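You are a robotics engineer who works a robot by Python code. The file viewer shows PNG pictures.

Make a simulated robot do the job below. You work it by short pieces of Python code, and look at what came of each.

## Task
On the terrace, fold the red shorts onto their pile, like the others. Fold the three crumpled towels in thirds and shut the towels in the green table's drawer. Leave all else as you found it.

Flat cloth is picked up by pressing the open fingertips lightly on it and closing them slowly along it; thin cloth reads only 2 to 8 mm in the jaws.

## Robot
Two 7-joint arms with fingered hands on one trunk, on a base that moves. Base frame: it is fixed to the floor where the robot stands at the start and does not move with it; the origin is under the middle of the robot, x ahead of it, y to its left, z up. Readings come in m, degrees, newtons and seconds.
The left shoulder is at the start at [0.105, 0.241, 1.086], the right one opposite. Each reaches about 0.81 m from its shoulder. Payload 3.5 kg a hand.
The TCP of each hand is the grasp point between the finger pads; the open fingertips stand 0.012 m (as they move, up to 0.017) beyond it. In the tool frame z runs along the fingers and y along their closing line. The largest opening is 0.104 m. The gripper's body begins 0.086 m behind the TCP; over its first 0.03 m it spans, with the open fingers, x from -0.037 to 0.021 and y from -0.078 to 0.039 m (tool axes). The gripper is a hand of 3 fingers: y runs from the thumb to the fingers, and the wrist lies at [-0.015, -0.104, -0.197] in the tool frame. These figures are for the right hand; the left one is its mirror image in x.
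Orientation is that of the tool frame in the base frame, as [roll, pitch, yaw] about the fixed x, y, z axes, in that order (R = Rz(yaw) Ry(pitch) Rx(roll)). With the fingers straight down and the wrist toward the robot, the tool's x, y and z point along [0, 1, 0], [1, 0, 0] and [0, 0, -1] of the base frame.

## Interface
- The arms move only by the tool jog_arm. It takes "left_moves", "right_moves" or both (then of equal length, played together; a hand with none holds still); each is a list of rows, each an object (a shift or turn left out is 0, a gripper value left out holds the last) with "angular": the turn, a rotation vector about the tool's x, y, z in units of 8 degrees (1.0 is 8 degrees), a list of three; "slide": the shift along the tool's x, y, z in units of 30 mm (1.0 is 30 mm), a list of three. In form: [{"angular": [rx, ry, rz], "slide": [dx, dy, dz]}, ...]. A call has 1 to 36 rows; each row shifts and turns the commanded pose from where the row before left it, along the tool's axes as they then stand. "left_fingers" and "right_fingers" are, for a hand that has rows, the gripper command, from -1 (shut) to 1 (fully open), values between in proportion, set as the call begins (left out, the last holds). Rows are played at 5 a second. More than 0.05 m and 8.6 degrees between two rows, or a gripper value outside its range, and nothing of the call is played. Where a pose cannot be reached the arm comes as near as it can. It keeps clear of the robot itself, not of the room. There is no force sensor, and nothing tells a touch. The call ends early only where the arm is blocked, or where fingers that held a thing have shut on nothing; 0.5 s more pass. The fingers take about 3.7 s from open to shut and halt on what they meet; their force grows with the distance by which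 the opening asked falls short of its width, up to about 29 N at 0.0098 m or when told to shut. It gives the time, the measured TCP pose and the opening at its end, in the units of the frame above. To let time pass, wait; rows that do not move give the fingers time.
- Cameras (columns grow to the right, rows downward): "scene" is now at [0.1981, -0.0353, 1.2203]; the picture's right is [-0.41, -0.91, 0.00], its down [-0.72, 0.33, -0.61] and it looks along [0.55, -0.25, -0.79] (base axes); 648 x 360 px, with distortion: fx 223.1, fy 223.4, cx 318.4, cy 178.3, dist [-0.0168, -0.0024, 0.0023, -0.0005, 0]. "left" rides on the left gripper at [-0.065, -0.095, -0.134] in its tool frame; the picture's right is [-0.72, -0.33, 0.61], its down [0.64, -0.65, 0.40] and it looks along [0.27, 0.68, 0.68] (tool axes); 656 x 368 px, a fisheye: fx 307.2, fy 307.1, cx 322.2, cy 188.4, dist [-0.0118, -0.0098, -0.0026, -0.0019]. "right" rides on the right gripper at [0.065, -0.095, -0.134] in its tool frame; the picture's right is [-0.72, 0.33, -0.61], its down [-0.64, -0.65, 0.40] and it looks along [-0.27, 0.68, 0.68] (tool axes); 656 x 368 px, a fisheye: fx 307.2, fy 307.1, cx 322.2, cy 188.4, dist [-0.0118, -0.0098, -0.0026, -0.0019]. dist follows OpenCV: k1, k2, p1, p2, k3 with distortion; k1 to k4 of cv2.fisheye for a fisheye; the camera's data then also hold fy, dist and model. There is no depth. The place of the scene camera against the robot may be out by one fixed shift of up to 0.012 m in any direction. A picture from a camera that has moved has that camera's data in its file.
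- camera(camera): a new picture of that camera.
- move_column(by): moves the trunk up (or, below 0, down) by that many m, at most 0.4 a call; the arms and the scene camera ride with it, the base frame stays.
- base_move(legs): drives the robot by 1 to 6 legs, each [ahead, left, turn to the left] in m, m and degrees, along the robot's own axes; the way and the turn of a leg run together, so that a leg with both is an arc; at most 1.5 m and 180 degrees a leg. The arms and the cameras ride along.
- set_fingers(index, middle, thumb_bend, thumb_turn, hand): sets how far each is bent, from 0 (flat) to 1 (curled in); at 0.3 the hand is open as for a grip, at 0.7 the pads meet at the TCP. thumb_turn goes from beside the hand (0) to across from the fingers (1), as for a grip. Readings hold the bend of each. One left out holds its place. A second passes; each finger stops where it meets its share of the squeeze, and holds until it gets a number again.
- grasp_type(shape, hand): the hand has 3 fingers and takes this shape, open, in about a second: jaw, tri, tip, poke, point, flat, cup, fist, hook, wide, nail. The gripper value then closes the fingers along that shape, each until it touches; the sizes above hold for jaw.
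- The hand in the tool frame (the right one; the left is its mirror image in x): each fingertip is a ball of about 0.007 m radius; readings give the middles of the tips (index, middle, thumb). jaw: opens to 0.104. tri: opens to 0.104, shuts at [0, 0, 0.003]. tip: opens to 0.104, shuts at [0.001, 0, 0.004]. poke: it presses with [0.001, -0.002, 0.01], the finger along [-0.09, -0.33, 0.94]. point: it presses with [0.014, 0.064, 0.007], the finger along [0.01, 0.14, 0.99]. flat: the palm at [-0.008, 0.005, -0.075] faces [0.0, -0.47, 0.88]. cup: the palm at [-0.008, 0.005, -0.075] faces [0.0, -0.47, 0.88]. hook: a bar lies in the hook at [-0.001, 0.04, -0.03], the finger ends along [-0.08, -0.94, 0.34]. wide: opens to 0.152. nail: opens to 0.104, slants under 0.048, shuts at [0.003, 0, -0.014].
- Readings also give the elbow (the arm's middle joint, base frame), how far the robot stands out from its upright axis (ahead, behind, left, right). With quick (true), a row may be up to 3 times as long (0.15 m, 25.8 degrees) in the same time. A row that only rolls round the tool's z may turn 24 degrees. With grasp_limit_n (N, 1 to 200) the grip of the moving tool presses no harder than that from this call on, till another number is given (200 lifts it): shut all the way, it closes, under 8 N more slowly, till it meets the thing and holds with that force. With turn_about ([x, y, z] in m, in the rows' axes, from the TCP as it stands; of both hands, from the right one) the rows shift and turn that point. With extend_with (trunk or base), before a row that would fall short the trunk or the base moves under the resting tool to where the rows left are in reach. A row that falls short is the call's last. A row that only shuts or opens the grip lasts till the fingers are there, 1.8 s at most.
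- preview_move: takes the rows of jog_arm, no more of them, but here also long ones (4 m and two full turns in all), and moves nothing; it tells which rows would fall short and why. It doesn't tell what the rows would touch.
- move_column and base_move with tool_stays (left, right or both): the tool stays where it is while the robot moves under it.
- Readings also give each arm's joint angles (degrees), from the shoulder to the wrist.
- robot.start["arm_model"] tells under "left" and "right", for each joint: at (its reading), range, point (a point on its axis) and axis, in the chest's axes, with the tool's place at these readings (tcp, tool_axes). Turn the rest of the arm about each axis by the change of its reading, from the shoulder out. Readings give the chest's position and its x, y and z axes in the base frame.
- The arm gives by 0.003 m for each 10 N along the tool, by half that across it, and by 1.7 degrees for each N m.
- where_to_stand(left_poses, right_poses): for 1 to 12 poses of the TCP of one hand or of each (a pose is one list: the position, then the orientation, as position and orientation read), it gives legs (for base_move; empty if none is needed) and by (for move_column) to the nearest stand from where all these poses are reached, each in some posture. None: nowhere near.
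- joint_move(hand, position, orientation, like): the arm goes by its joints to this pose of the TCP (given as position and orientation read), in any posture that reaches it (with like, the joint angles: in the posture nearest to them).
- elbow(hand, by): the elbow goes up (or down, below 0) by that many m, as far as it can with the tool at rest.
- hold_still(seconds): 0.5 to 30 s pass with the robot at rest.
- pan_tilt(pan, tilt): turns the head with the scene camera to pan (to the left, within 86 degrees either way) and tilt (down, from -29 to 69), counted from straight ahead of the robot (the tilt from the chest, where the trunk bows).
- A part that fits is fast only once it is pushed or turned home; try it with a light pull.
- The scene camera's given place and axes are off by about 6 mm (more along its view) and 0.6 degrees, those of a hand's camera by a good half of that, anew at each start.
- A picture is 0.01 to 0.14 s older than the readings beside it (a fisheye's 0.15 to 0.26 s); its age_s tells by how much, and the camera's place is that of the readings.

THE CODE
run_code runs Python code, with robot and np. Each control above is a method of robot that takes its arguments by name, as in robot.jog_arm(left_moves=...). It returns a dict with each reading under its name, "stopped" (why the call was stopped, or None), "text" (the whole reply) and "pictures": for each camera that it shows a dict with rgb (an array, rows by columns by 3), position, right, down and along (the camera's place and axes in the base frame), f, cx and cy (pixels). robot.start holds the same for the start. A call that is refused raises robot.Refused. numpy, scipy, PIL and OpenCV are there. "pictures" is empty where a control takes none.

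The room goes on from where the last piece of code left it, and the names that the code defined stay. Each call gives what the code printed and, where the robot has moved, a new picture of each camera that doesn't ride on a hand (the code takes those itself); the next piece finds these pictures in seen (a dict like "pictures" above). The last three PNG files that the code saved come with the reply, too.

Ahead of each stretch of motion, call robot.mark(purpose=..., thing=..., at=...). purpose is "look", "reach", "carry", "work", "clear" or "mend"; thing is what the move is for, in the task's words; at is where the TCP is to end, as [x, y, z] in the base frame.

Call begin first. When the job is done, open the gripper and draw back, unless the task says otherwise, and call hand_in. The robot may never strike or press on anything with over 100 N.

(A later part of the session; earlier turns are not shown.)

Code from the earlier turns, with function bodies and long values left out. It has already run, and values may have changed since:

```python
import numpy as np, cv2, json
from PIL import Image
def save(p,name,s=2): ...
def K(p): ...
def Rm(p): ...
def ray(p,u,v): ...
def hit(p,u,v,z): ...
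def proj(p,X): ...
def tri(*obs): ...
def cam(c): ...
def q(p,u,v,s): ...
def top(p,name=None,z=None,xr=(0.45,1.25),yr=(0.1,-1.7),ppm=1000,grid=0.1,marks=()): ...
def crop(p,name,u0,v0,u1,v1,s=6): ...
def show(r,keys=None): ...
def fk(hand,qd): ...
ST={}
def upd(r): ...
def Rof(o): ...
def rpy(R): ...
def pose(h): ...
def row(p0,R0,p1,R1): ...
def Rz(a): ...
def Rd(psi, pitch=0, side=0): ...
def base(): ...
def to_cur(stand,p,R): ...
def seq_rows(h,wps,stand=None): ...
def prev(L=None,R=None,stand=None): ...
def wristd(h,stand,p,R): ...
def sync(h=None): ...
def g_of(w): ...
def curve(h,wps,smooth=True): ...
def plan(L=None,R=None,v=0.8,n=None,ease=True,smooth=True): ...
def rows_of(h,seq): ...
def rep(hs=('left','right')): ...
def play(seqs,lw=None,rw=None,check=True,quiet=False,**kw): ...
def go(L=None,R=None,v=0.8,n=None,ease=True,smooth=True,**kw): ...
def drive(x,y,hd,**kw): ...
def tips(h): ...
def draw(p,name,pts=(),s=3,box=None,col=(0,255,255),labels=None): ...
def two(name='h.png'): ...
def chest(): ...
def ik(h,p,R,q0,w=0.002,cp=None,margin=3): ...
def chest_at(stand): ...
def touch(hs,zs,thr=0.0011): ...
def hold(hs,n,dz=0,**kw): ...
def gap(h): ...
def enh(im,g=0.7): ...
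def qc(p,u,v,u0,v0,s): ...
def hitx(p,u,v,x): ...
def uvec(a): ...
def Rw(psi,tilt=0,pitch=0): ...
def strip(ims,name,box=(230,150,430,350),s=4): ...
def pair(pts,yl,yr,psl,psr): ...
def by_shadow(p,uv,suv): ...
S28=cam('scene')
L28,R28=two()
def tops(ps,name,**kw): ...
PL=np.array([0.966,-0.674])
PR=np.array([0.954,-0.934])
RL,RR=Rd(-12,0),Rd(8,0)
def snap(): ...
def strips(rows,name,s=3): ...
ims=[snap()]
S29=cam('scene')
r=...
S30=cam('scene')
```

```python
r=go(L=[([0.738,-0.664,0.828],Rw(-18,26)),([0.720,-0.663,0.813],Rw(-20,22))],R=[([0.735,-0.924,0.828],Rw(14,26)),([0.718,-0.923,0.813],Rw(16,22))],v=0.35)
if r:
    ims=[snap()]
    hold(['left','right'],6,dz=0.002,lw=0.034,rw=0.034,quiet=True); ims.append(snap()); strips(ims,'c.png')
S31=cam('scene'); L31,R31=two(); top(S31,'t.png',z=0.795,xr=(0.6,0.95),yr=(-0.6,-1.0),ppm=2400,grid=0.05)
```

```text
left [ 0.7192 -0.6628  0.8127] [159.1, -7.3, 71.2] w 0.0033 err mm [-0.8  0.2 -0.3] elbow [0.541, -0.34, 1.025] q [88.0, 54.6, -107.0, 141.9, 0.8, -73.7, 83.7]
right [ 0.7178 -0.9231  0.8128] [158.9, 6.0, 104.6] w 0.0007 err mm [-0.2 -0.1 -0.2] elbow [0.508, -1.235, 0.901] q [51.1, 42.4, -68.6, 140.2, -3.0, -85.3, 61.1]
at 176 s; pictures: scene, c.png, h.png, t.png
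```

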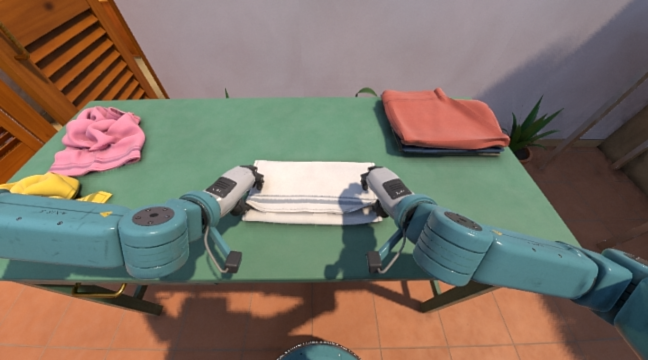

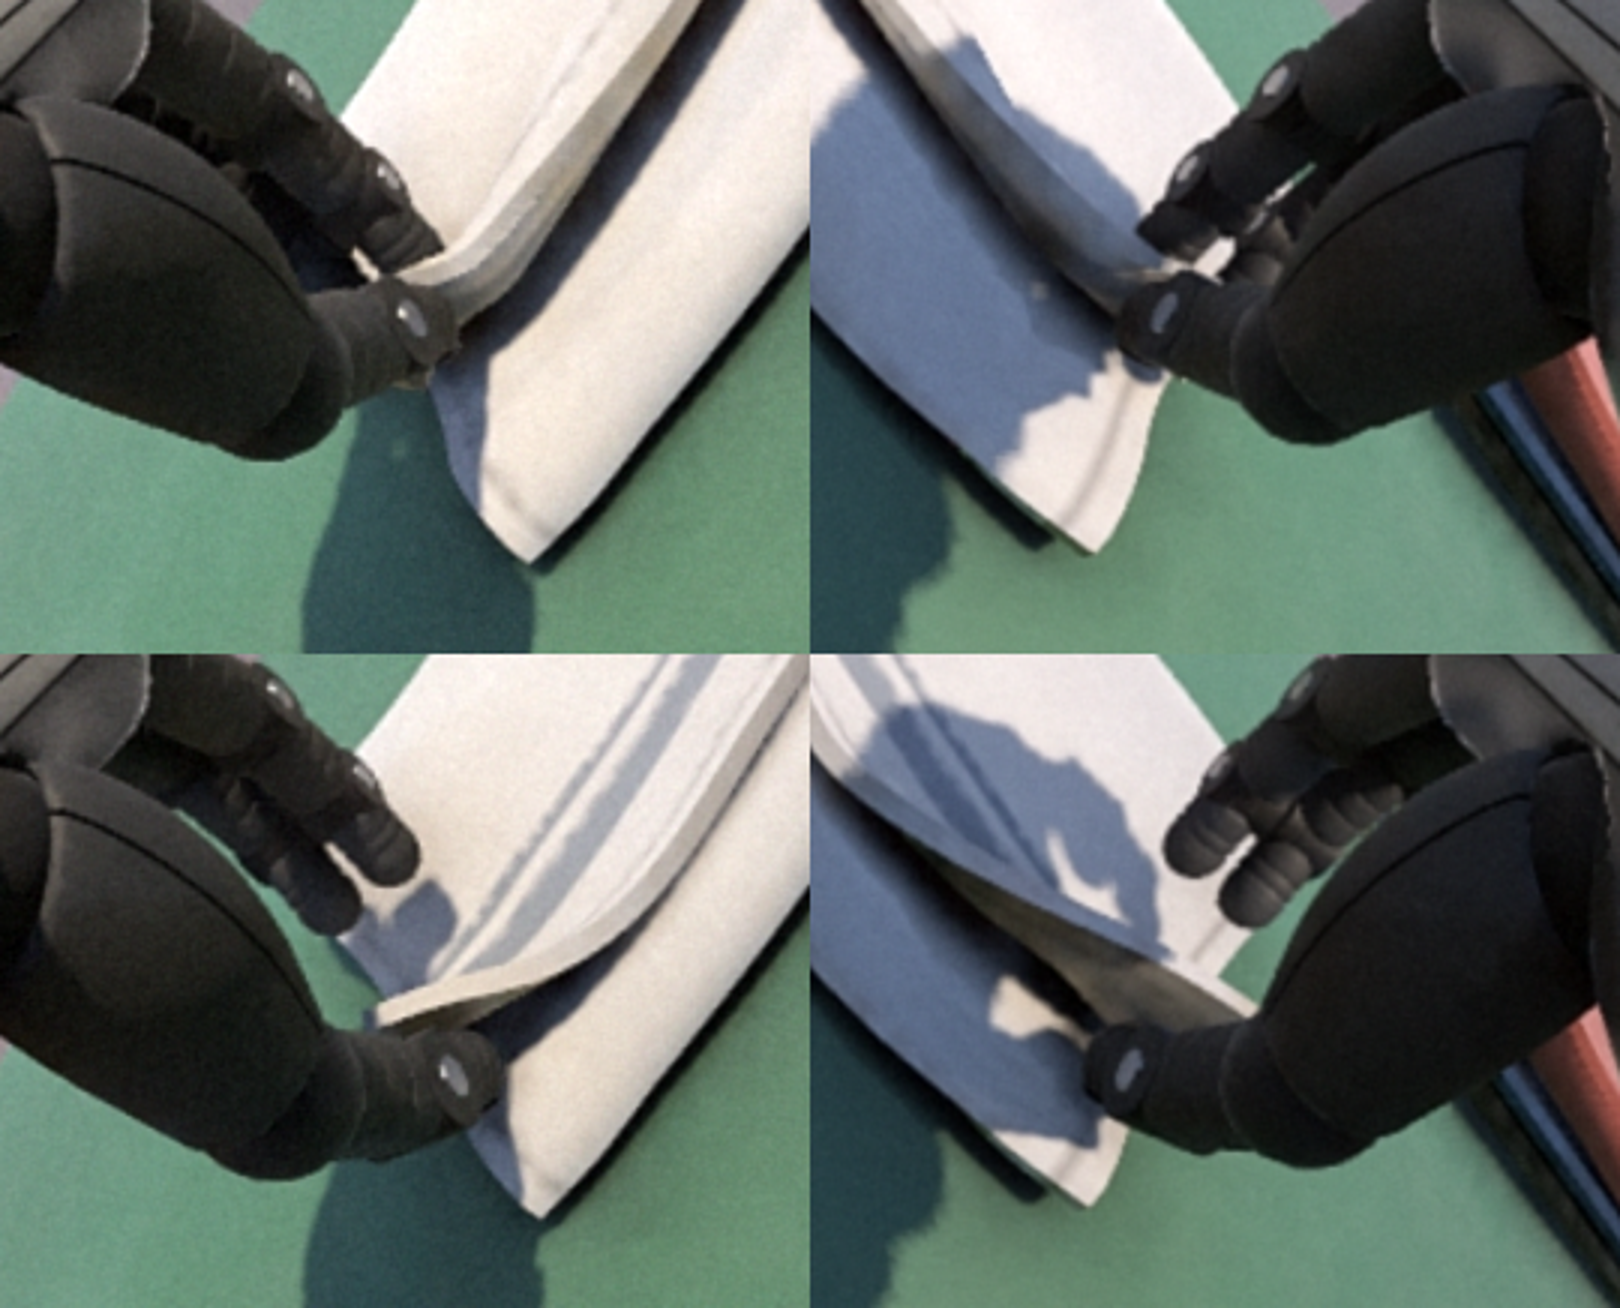

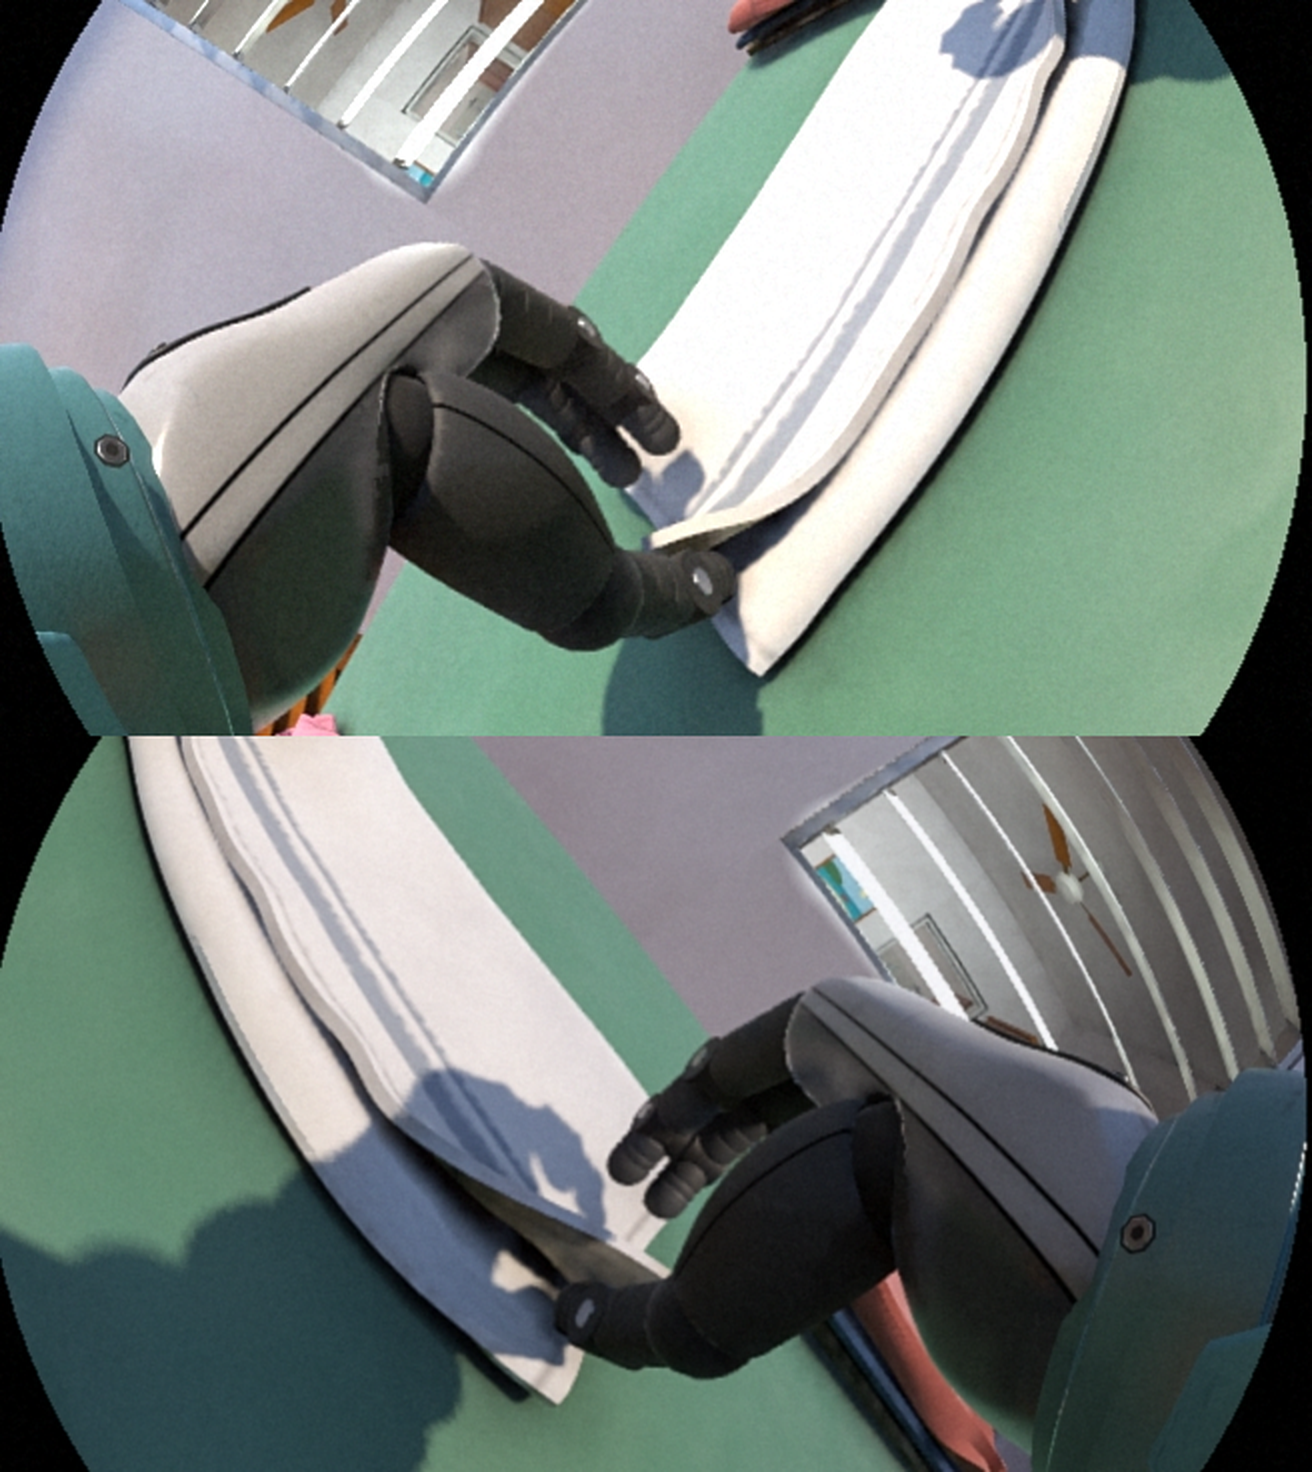

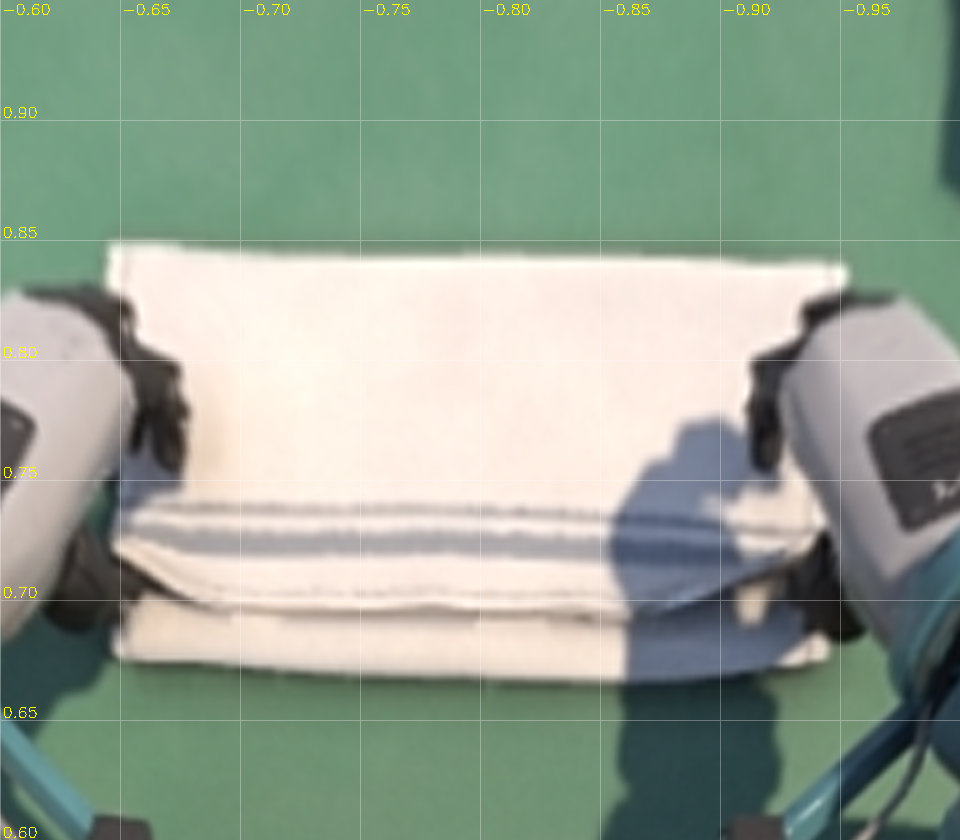

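```python
robot.mark(purpose='clear',thing='white towel',at=[0.76,-0.62,0.96])
r=go(L=[([0.700,-0.663,0.815],Rw(-22,8)),([0.672,-0.663,0.814],Rw(-24,-4)),([0.675,-0.655,0.86],Rw(-26,-6)),([0.76,-0.60,0.965],Rw(-20,0))],
     R=[([0.698,-0.923,0.815],Rw(18,8)),([0.670,-0.923,0.814],Rw(20,-4)),([0.673,-0.93,0.86],Rw(22,-6)),([0.76,-1.02,0.965],Rw(20,0))],v=0.55,lw=0.04,rw=0.04)
S32=cam('scene'); top(S32,'t.png',z=0.795,xr=(0.6,0.95),yr=(-0.6,-1.0),ppm=2400,grid=0.05)
if r and not r['stopped']:
    robot.mark(purpose='reach',thing='yellow towel (corners)',at=[0.66,-0.03,0.965])
    drive(0.17,-0.30,8); rep()
    S33=cam('scene'); save(S33,'s.png',3); L33,R33=two()
```

```text
left [ 0.7601 -0.5999  0.9652] [-180.0, 0.1, 70.0] w 0.0394 err mm [0.1 0.1 0.2] elbow [0.515, -0.317, 1.129] q [119.3, 62.1, -92.1, 124.1, 76.7, -68.6, 46.3]
right [ 0.7602 -1.0203  0.9656] [-179.7, 0.0, 110.3] w 0.0407 err mm [ 0.2 -0.3  0.6] elbow [0.549, -1.269, 1.007] q [75.6, 49.5, -38.2, 123.8, 64.9, -96.1, 36.7]
base [ 0.1708 -0.2969  8.1   ] None
left [ 0.6484 -0.0171  0.9642] [179.9, 0.2, 77.9] w 0.0394 err mm [0. 0. 0.] elbow [0.366, 0.228, 1.129] q [119.2, 62.2, -92.1, 124.2, 76.6, -68.5, 46.4]
right [ 0.7063 -0.4332  0.9653] [-179.7, 0.2, 118.1] w 0.0407 err mm [0. 0. 0.] elbow [0.531, -0.71, 1.007] q [75.6, 49.4, -38.3, 123.9, 64.7, -96.2, 36.8]
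at 182 s; pictures: scene, t.png, s.png, h.png
```

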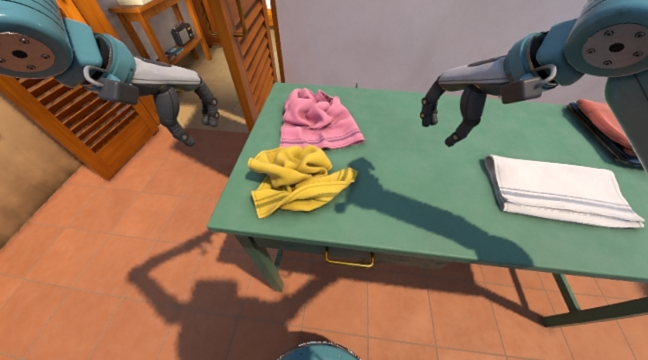

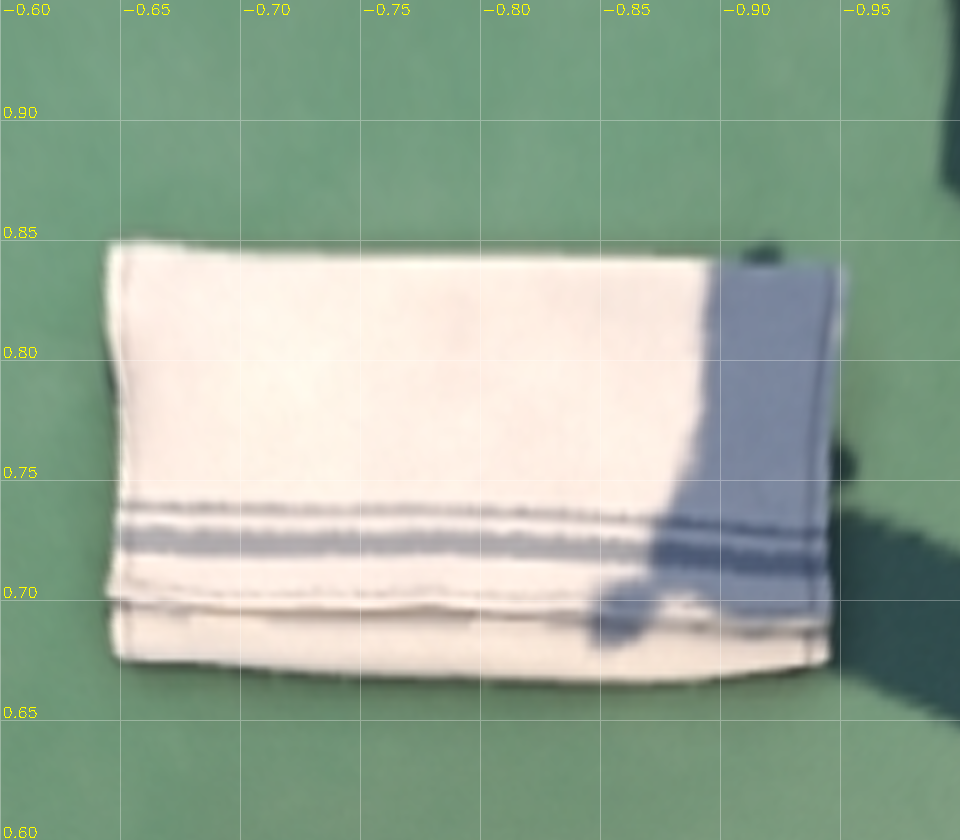

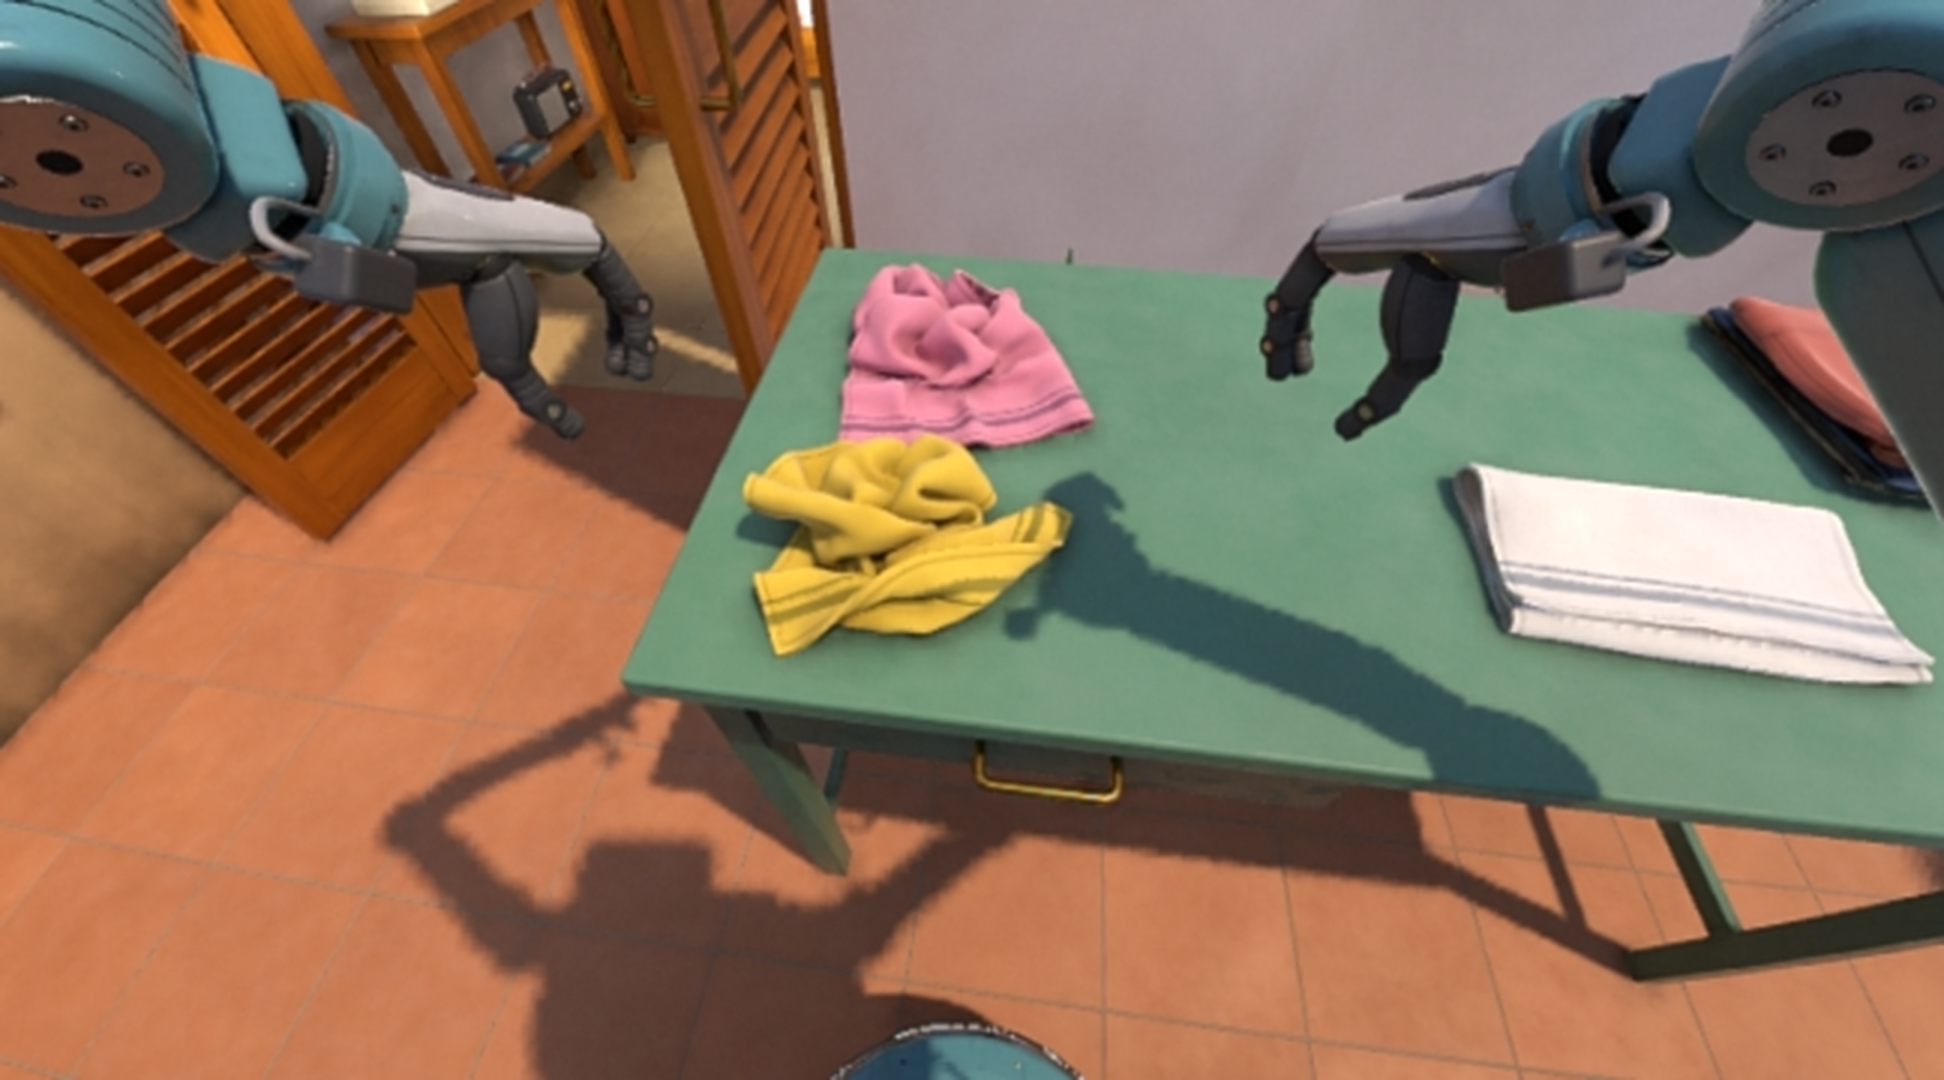

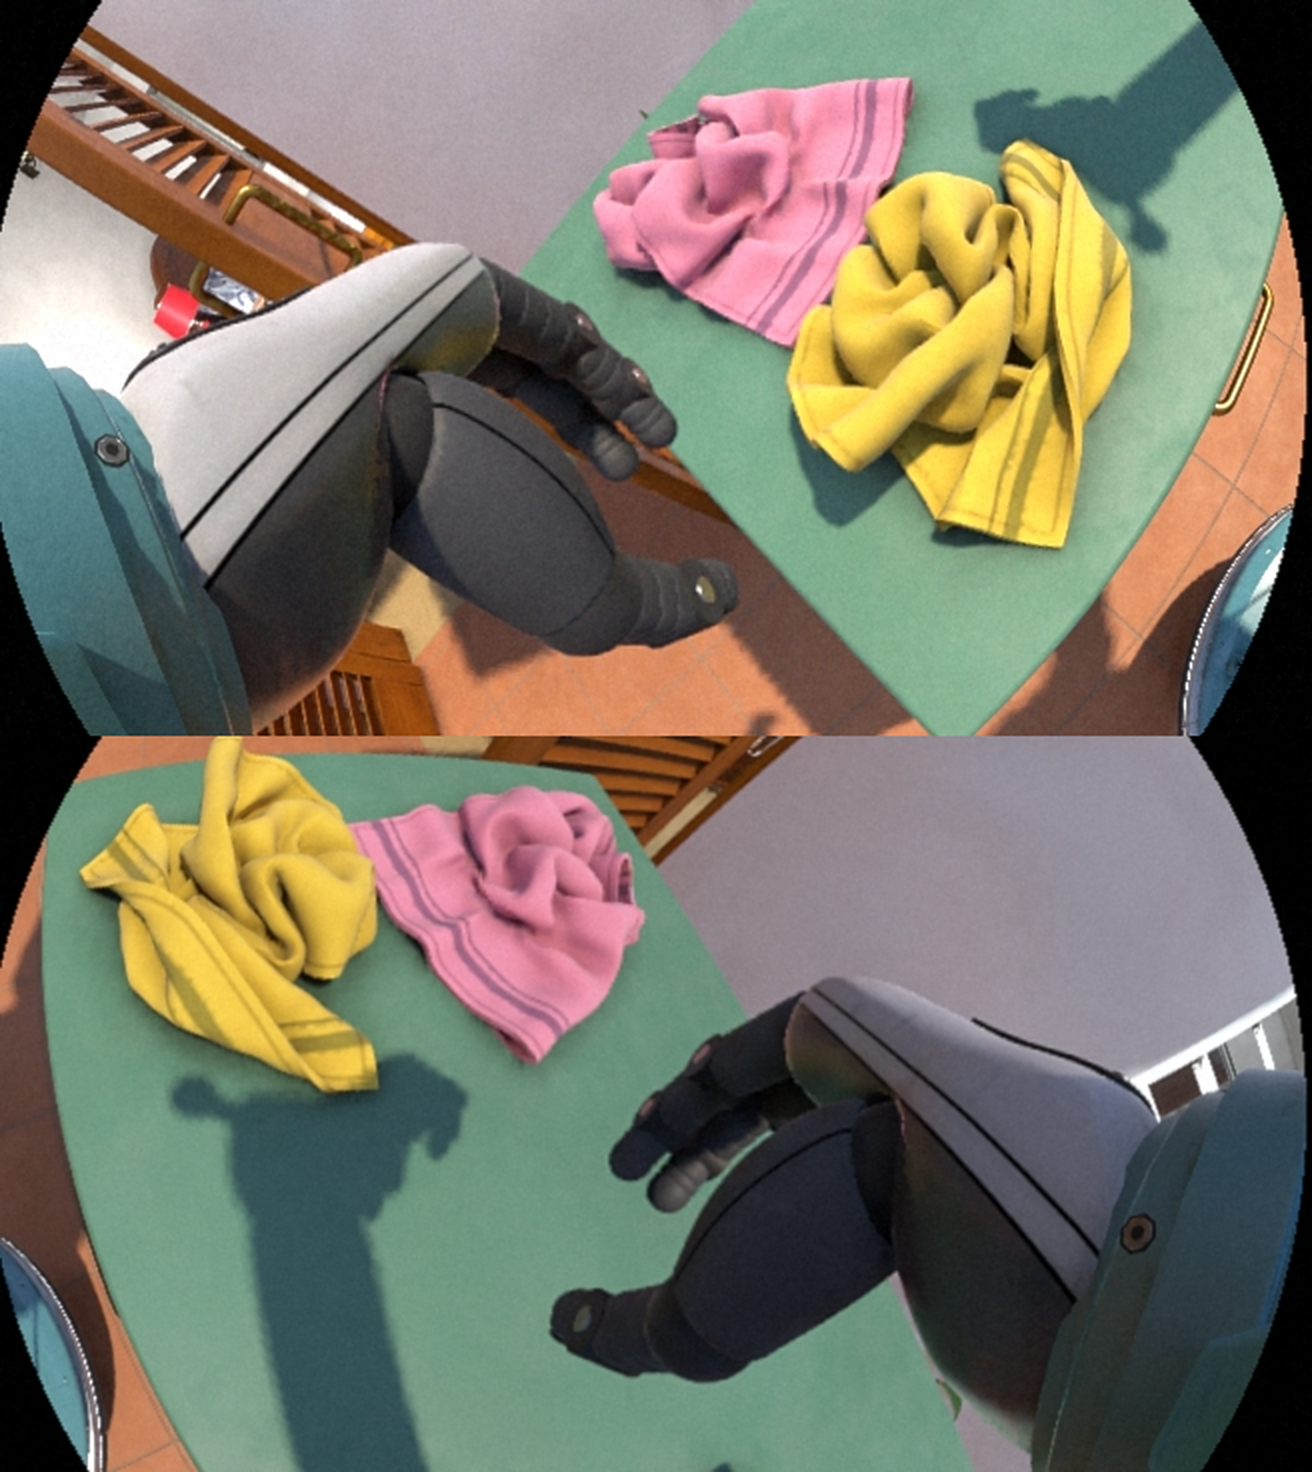

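```python
crop(L33,'c1.png',440,55,590,290,6); crop(R33,'c2.png',30,20,210,190,7)
tops([S33,R33],'t.png',z=0.787,xr=(0.55,0.85),yr=(-0.03,-0.37),ppm=2800,grid=0.02)
print('Y1',tri(q(S33,778,655,3),q(L33,1062,547,2),q(R33,80,874-736,2)),tri(q(L33,1062,547,2),q(R33,80,874-736,2)))
print('Y1 edge',tri(q(S33,755,575,3),q(L33,936,527,2),q(R33,143,804-736,2)))
print('Y2',tri(q(S33,1073,514,3),q(R33,378,1087-736,2),q(L33,1023,140,2)))
print('Y2b',tri(q(S33,1060,545,3),q(R33,322,1091-736,2),q(L33,1066,162,2)))
```

```text
Y1 (array([ 0.5817, -0.1018,  0.784 ]), [0.0079, 0.0064, 0.0019]) (array([ 0.5794, -0.0966,  0.7806]), [0.0008, 0.0008])
Y1 edge (array([ 0.6329, -0.0697,  0.8062]), [0.0105, 0.0078, 0.0046])
Y2 (array([ 0.7447, -0.3086,  0.784 ]), [0.0084, 0.0044, 0.005])
Y2b (array([ 0.7077, -0.3011,  0.7871]), [0.0066, 0.0024, 0.0047])
at 182 s; pictures: c1.png, c2.png, t.png
```

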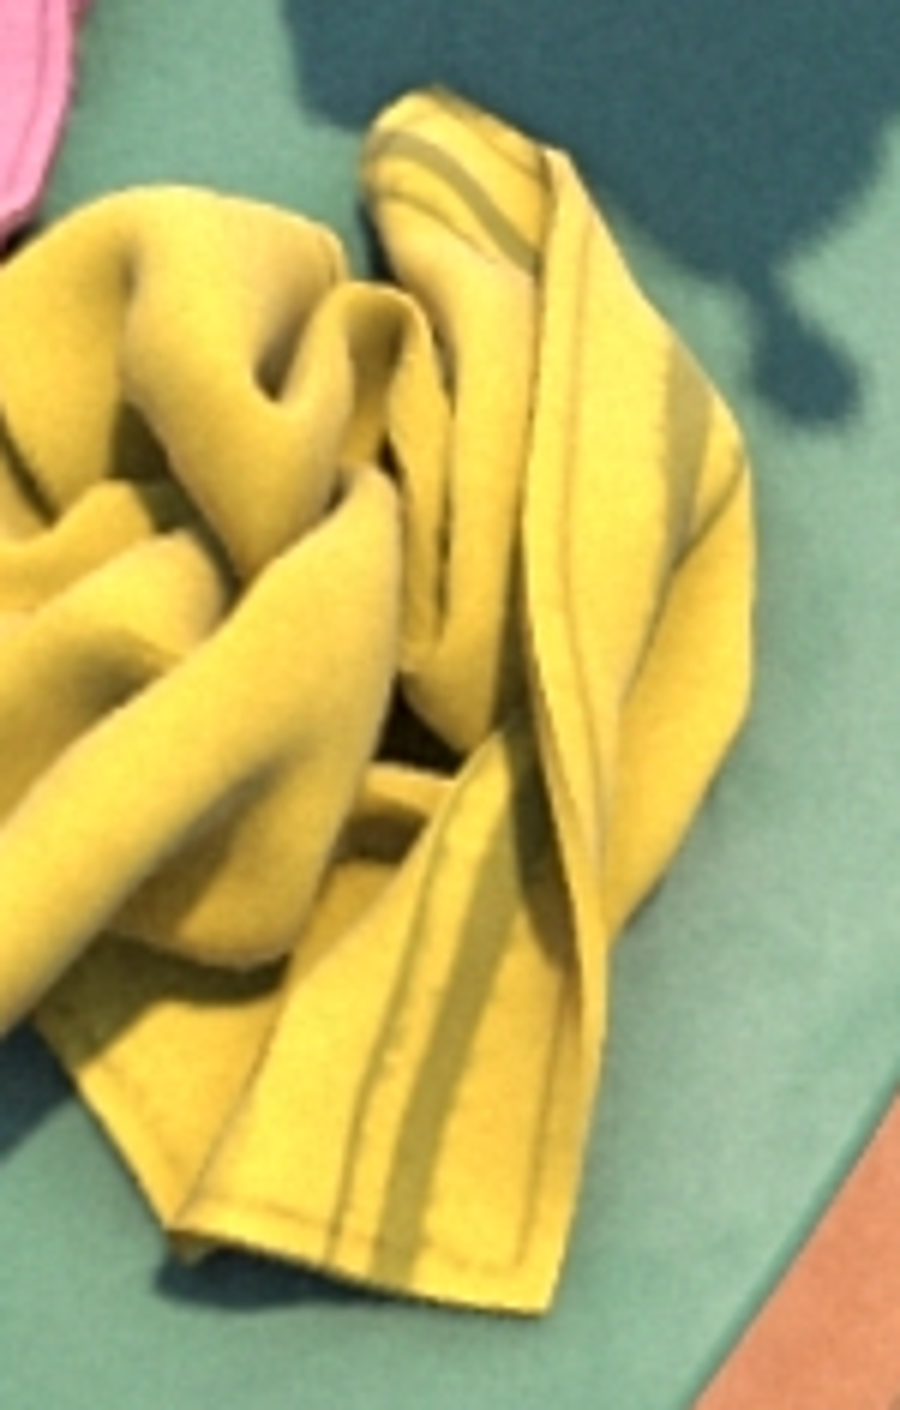

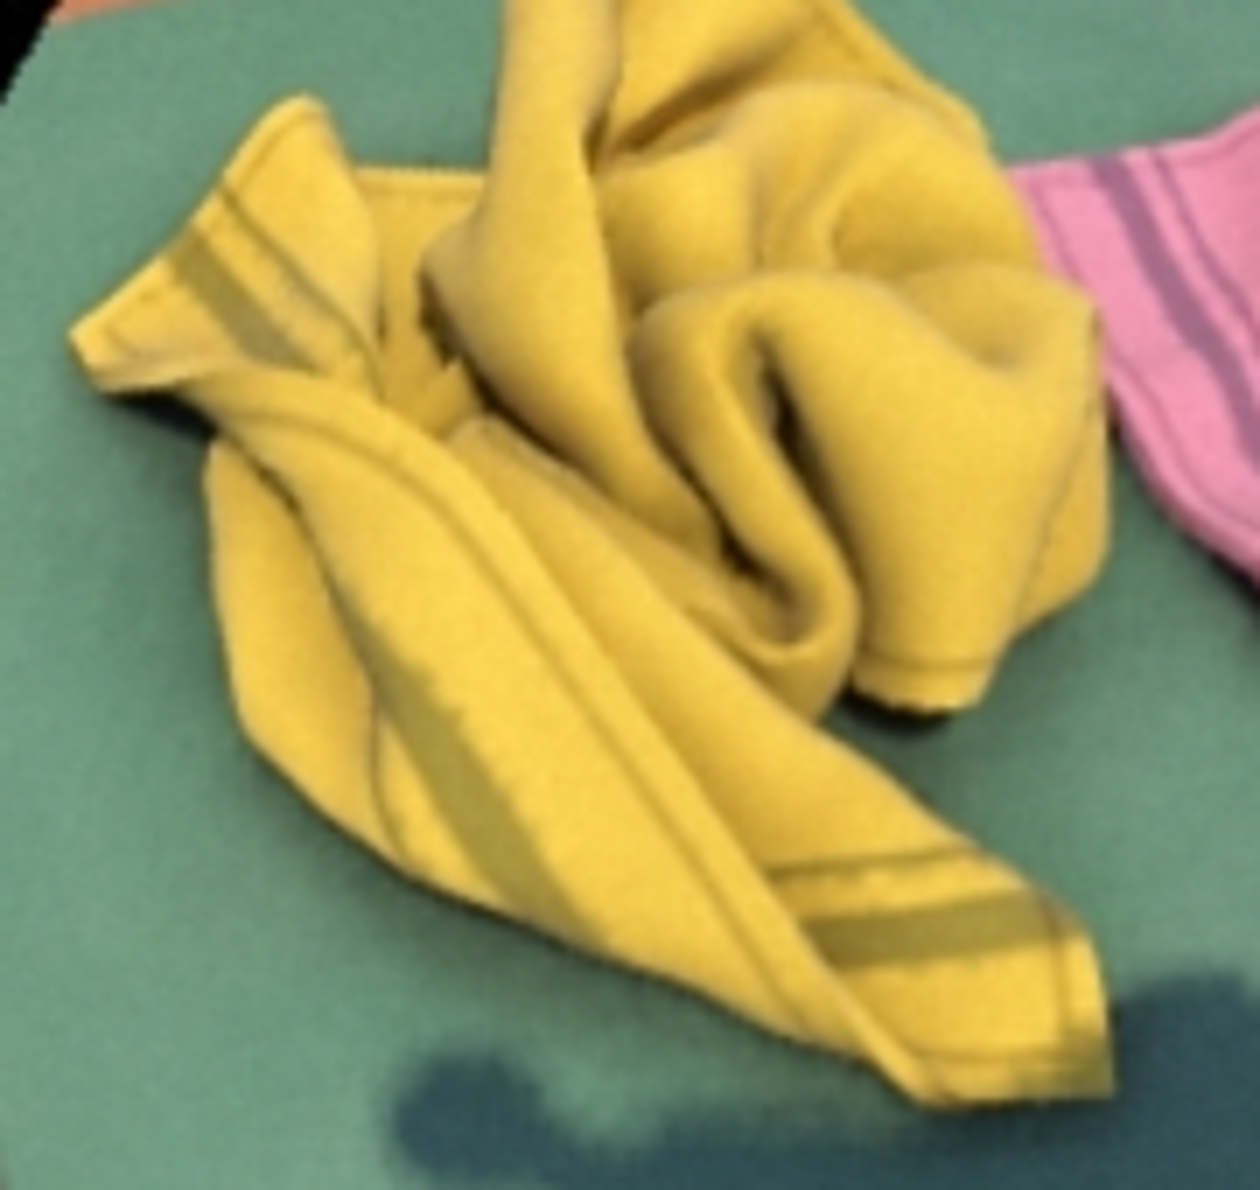

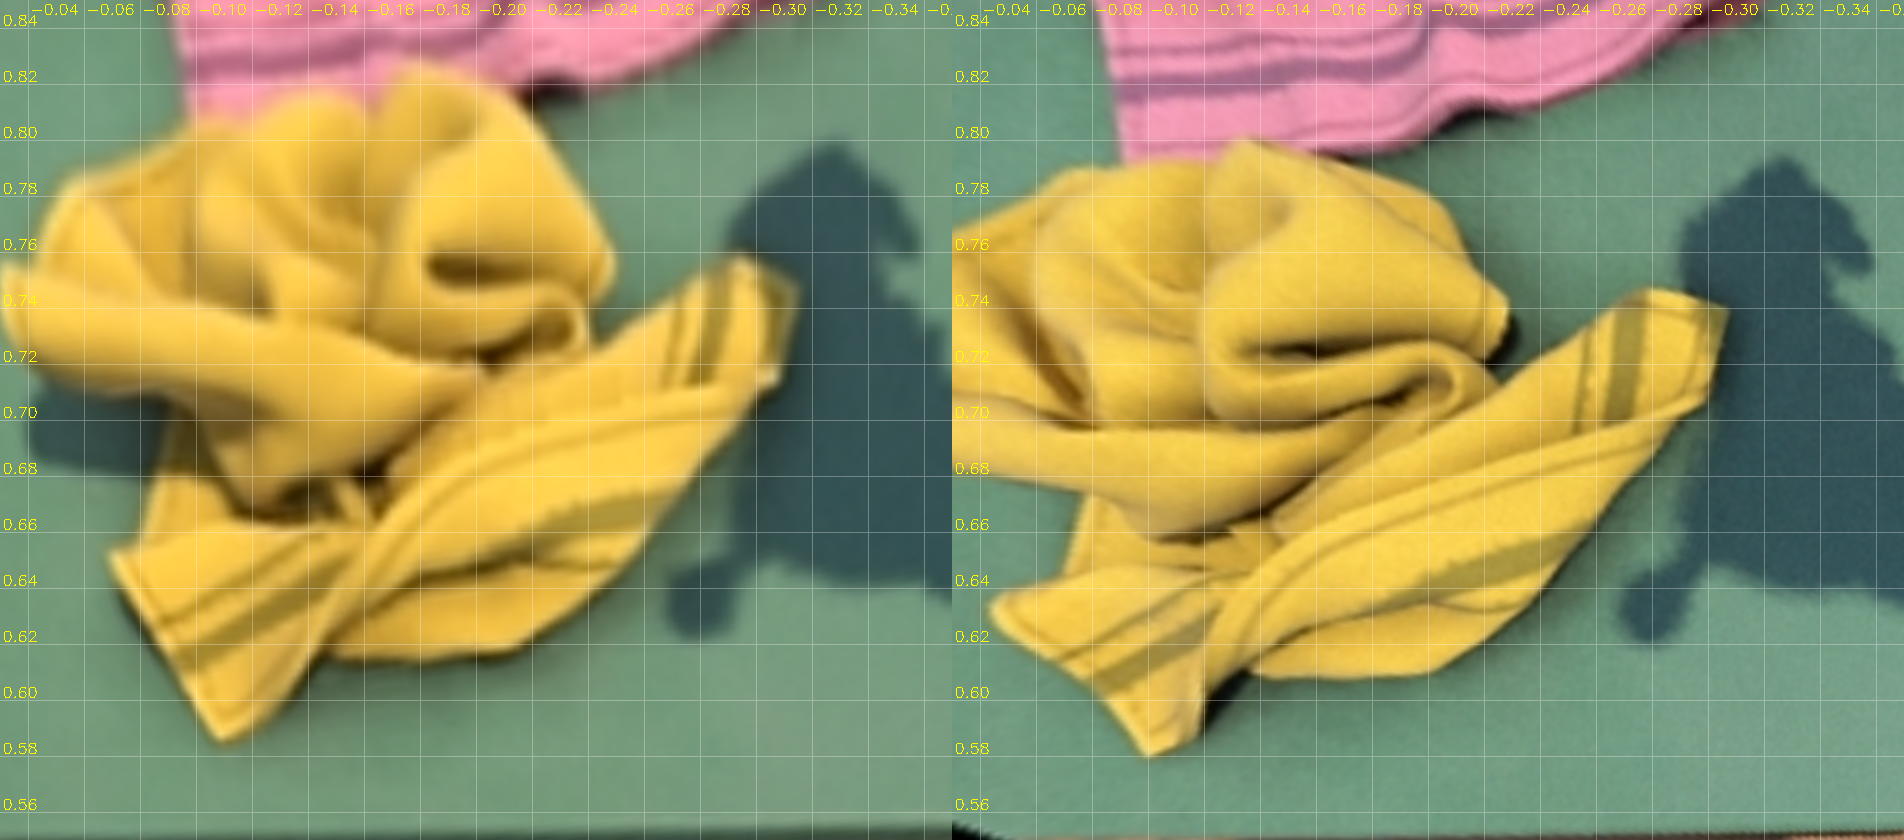

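```python
Y1=np.array([0.580,-0.097]); Y2=np.array([0.739,-0.306])
PL=Y1+0.016*uvec(-60)+0.011*uvec(30); PR=Y2+0.017*uvec(168)+0.009*uvec(78); RL,RR=Rd(28,4),Rd(78,4); print(PL,PR)
robot.mark(purpose='reach',thing='yellow towel (corners)',at=[*PL,0.793])
r=go(L=[([*(PL+[0.005,0.01]),0.88],Rd(20,4)),([*PL,0.835],RL)],R=[([*(PR+[0,-0.02]),0.88],Rd(68,4)),([*PR,0.835],RR)],v=0.75,lw=0.035,rw=0.035)
L34,R34=two()
def topm(ps,cs,name,z=0.786,w=0.06,marks=()):
    ims=[]
    for p,c in zip(ps,cs):
        top(p,'_t.png',z=z,xr=(c[0]-w,c[0]+w),yr=(c[1]+w,c[1]-w),ppm=400/w,grid=0.02,marks=marks); ims.append(np.array(Image.open('_t.png'))[:795,:795])
    import os; os.remove('_t.png'); Image.fromarray(np.hstack(ims)).save(name)
topm([L34,R34],[PL,PR],'t.png',marks=list(tips('left'))+list(tips('right')))
```

```text
[ 0.59752628 -0.10535641] [ 0.7242427  -0.29366217]
left [ 0.5973 -0.106   0.8352] [176.1, 0.0, 117.8] w 0.0365 err mm [-0.2 -0.6  0.2] elbow [0.492, 0.127, 1.08] q [104.2, 32.1, -104.8, 136.1, 46.1, -103.4, 123.8]
right [ 0.724 -0.295  0.835] [175.9, 0.1, 168.0] w 0.0348 err mm [-0.2 -1.3  0. ] elbow [0.552, -0.625, 0.938] q [66.9, 30.7, -49.2, 98.0, 73.3, -72.2, -19.7]
at 185 s; pictures: scene, h.png, t.png
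```

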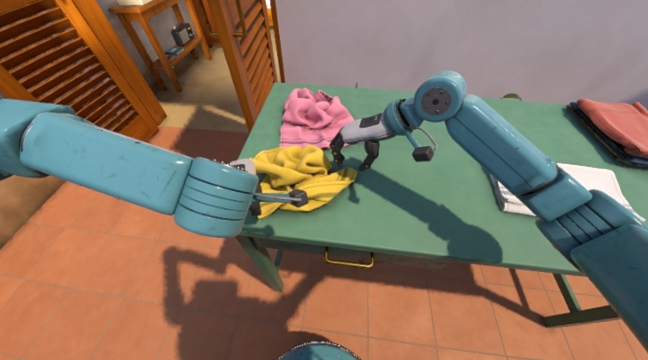

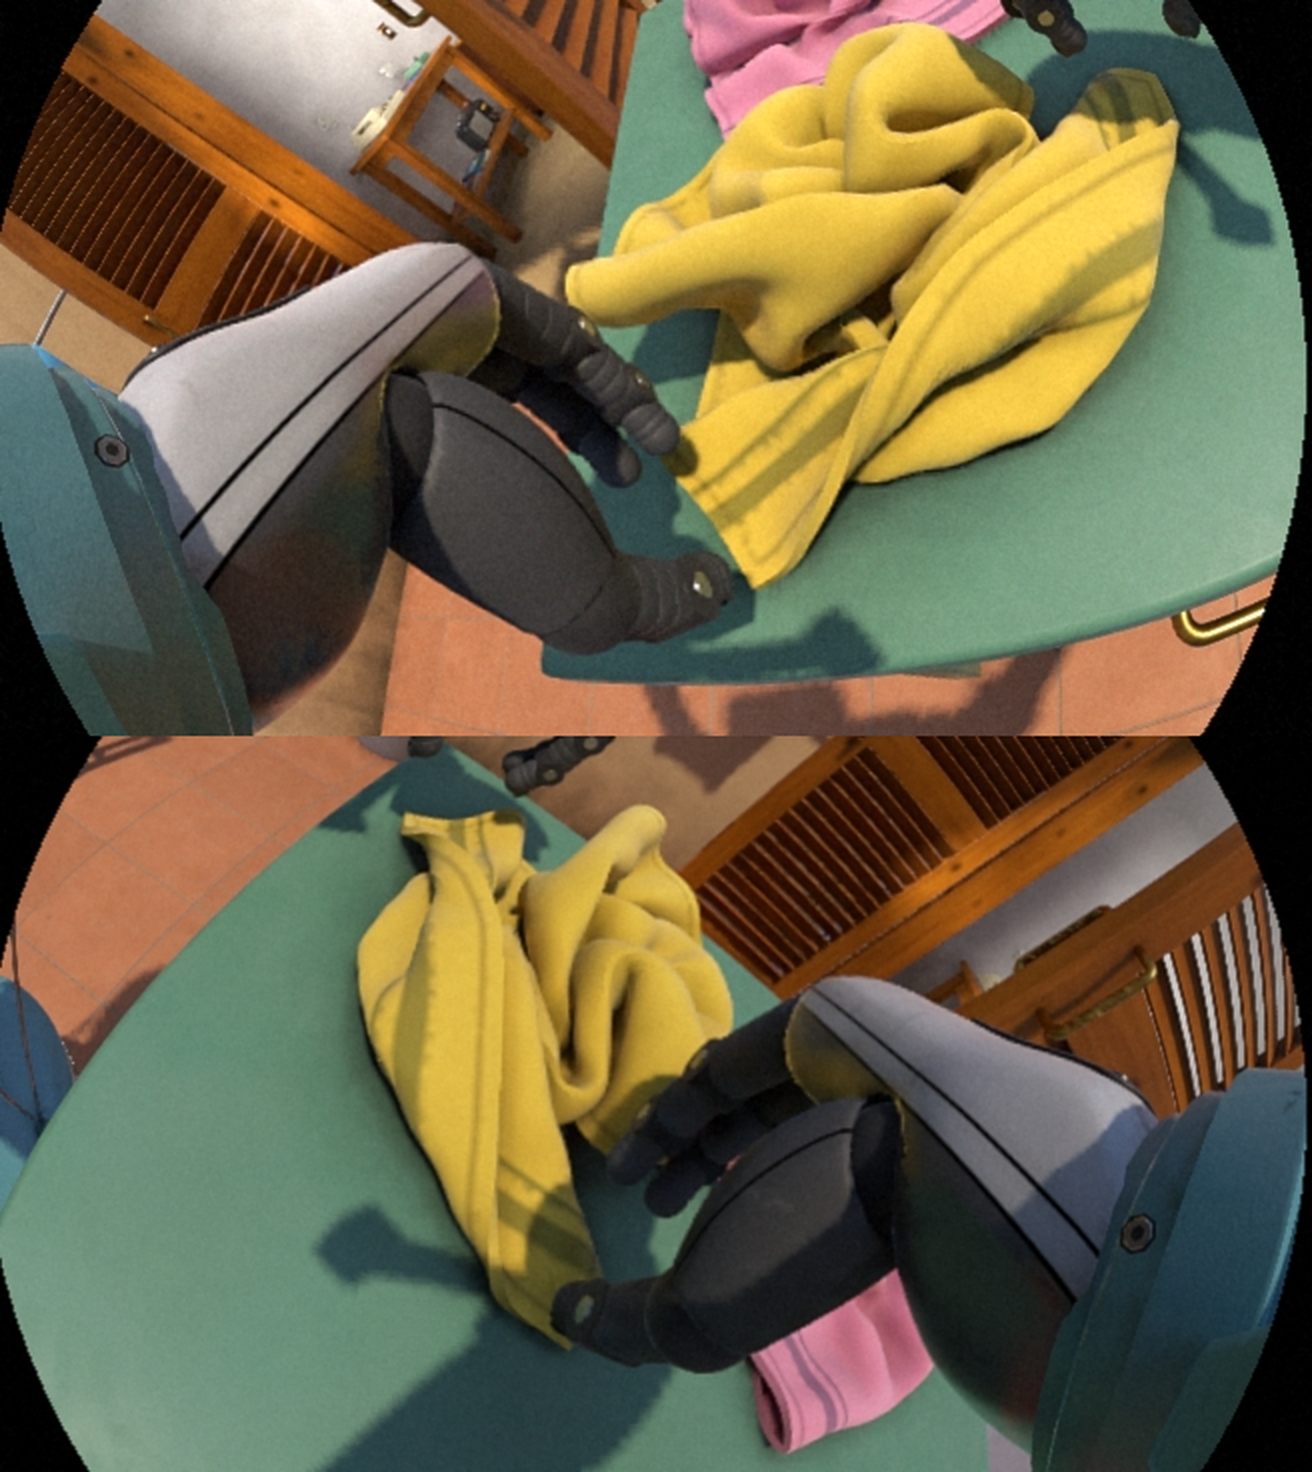

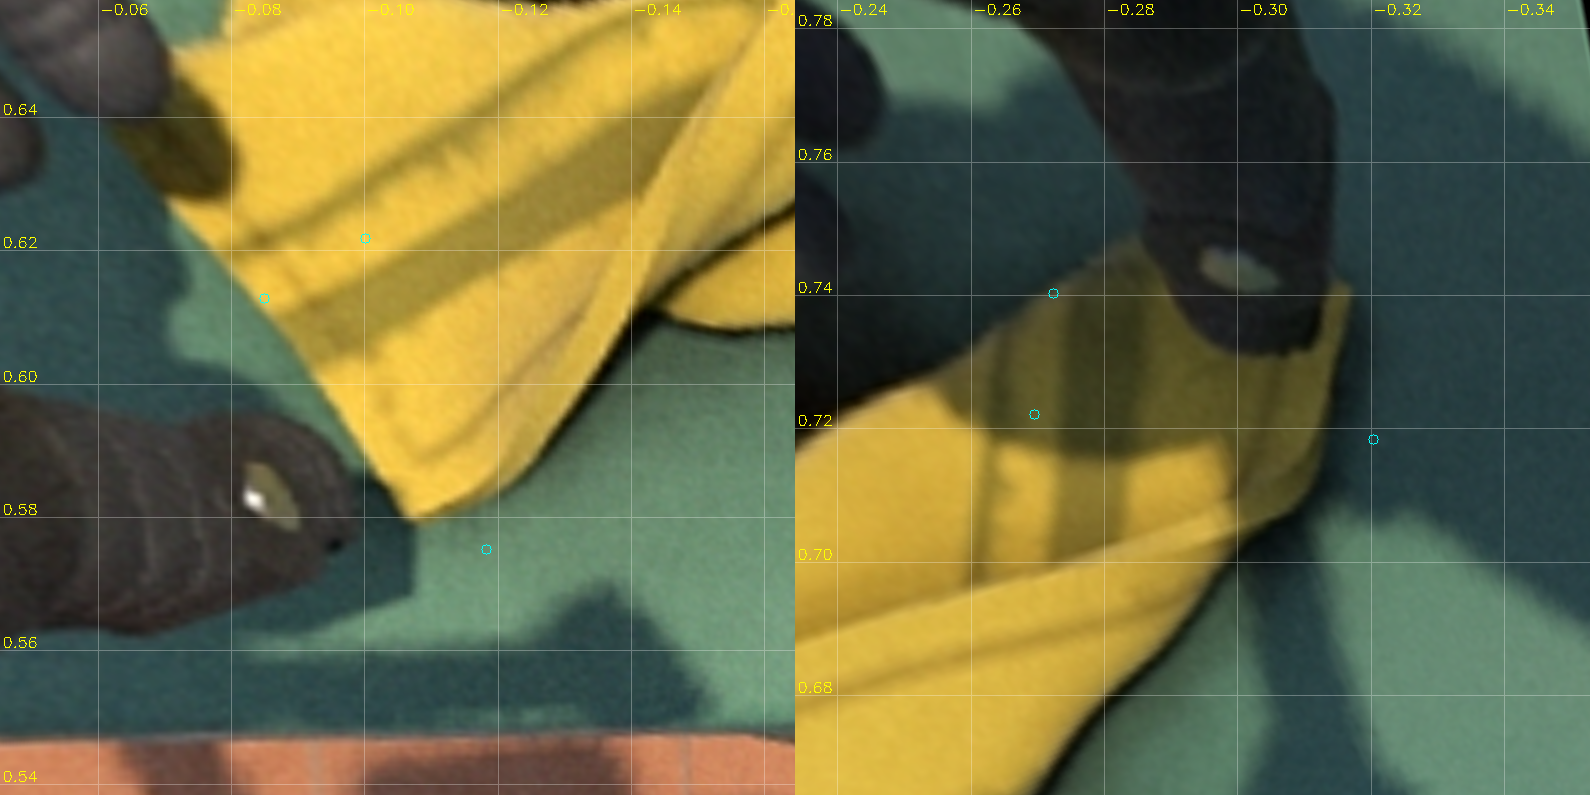

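```python
import inspect
rep()
S=cam('scene'); save(S,'s.png',2)
L,R=two('lr.png')
topm([L,R],[(0.6,-0.11),(0.725,-0.30)],'tm.png',0.787,0.16,[])
```

```text
left [ 0.5973 -0.106   0.8352] [176.1, 0.0, 117.8] w 0.0365 err mm [-0.2 -0.6  0.2] elbow [0.492, 0.127, 1.08] q [104.2, 32.1, -104.8, 136.1, 46.1, -103.4, 123.8]
right [ 0.724 -0.295  0.835] [175.9, 0.1, 168.0] w 0.0348 err mm [-0.2 -1.3  0. ] elbow [0.552, -0.625, 0.938] q [66.9, 30.7, -49.2, 98.0, 73.3, -72.2, -19.7]
at 185 s; pictures: s.png, lr.png, tm.png
```

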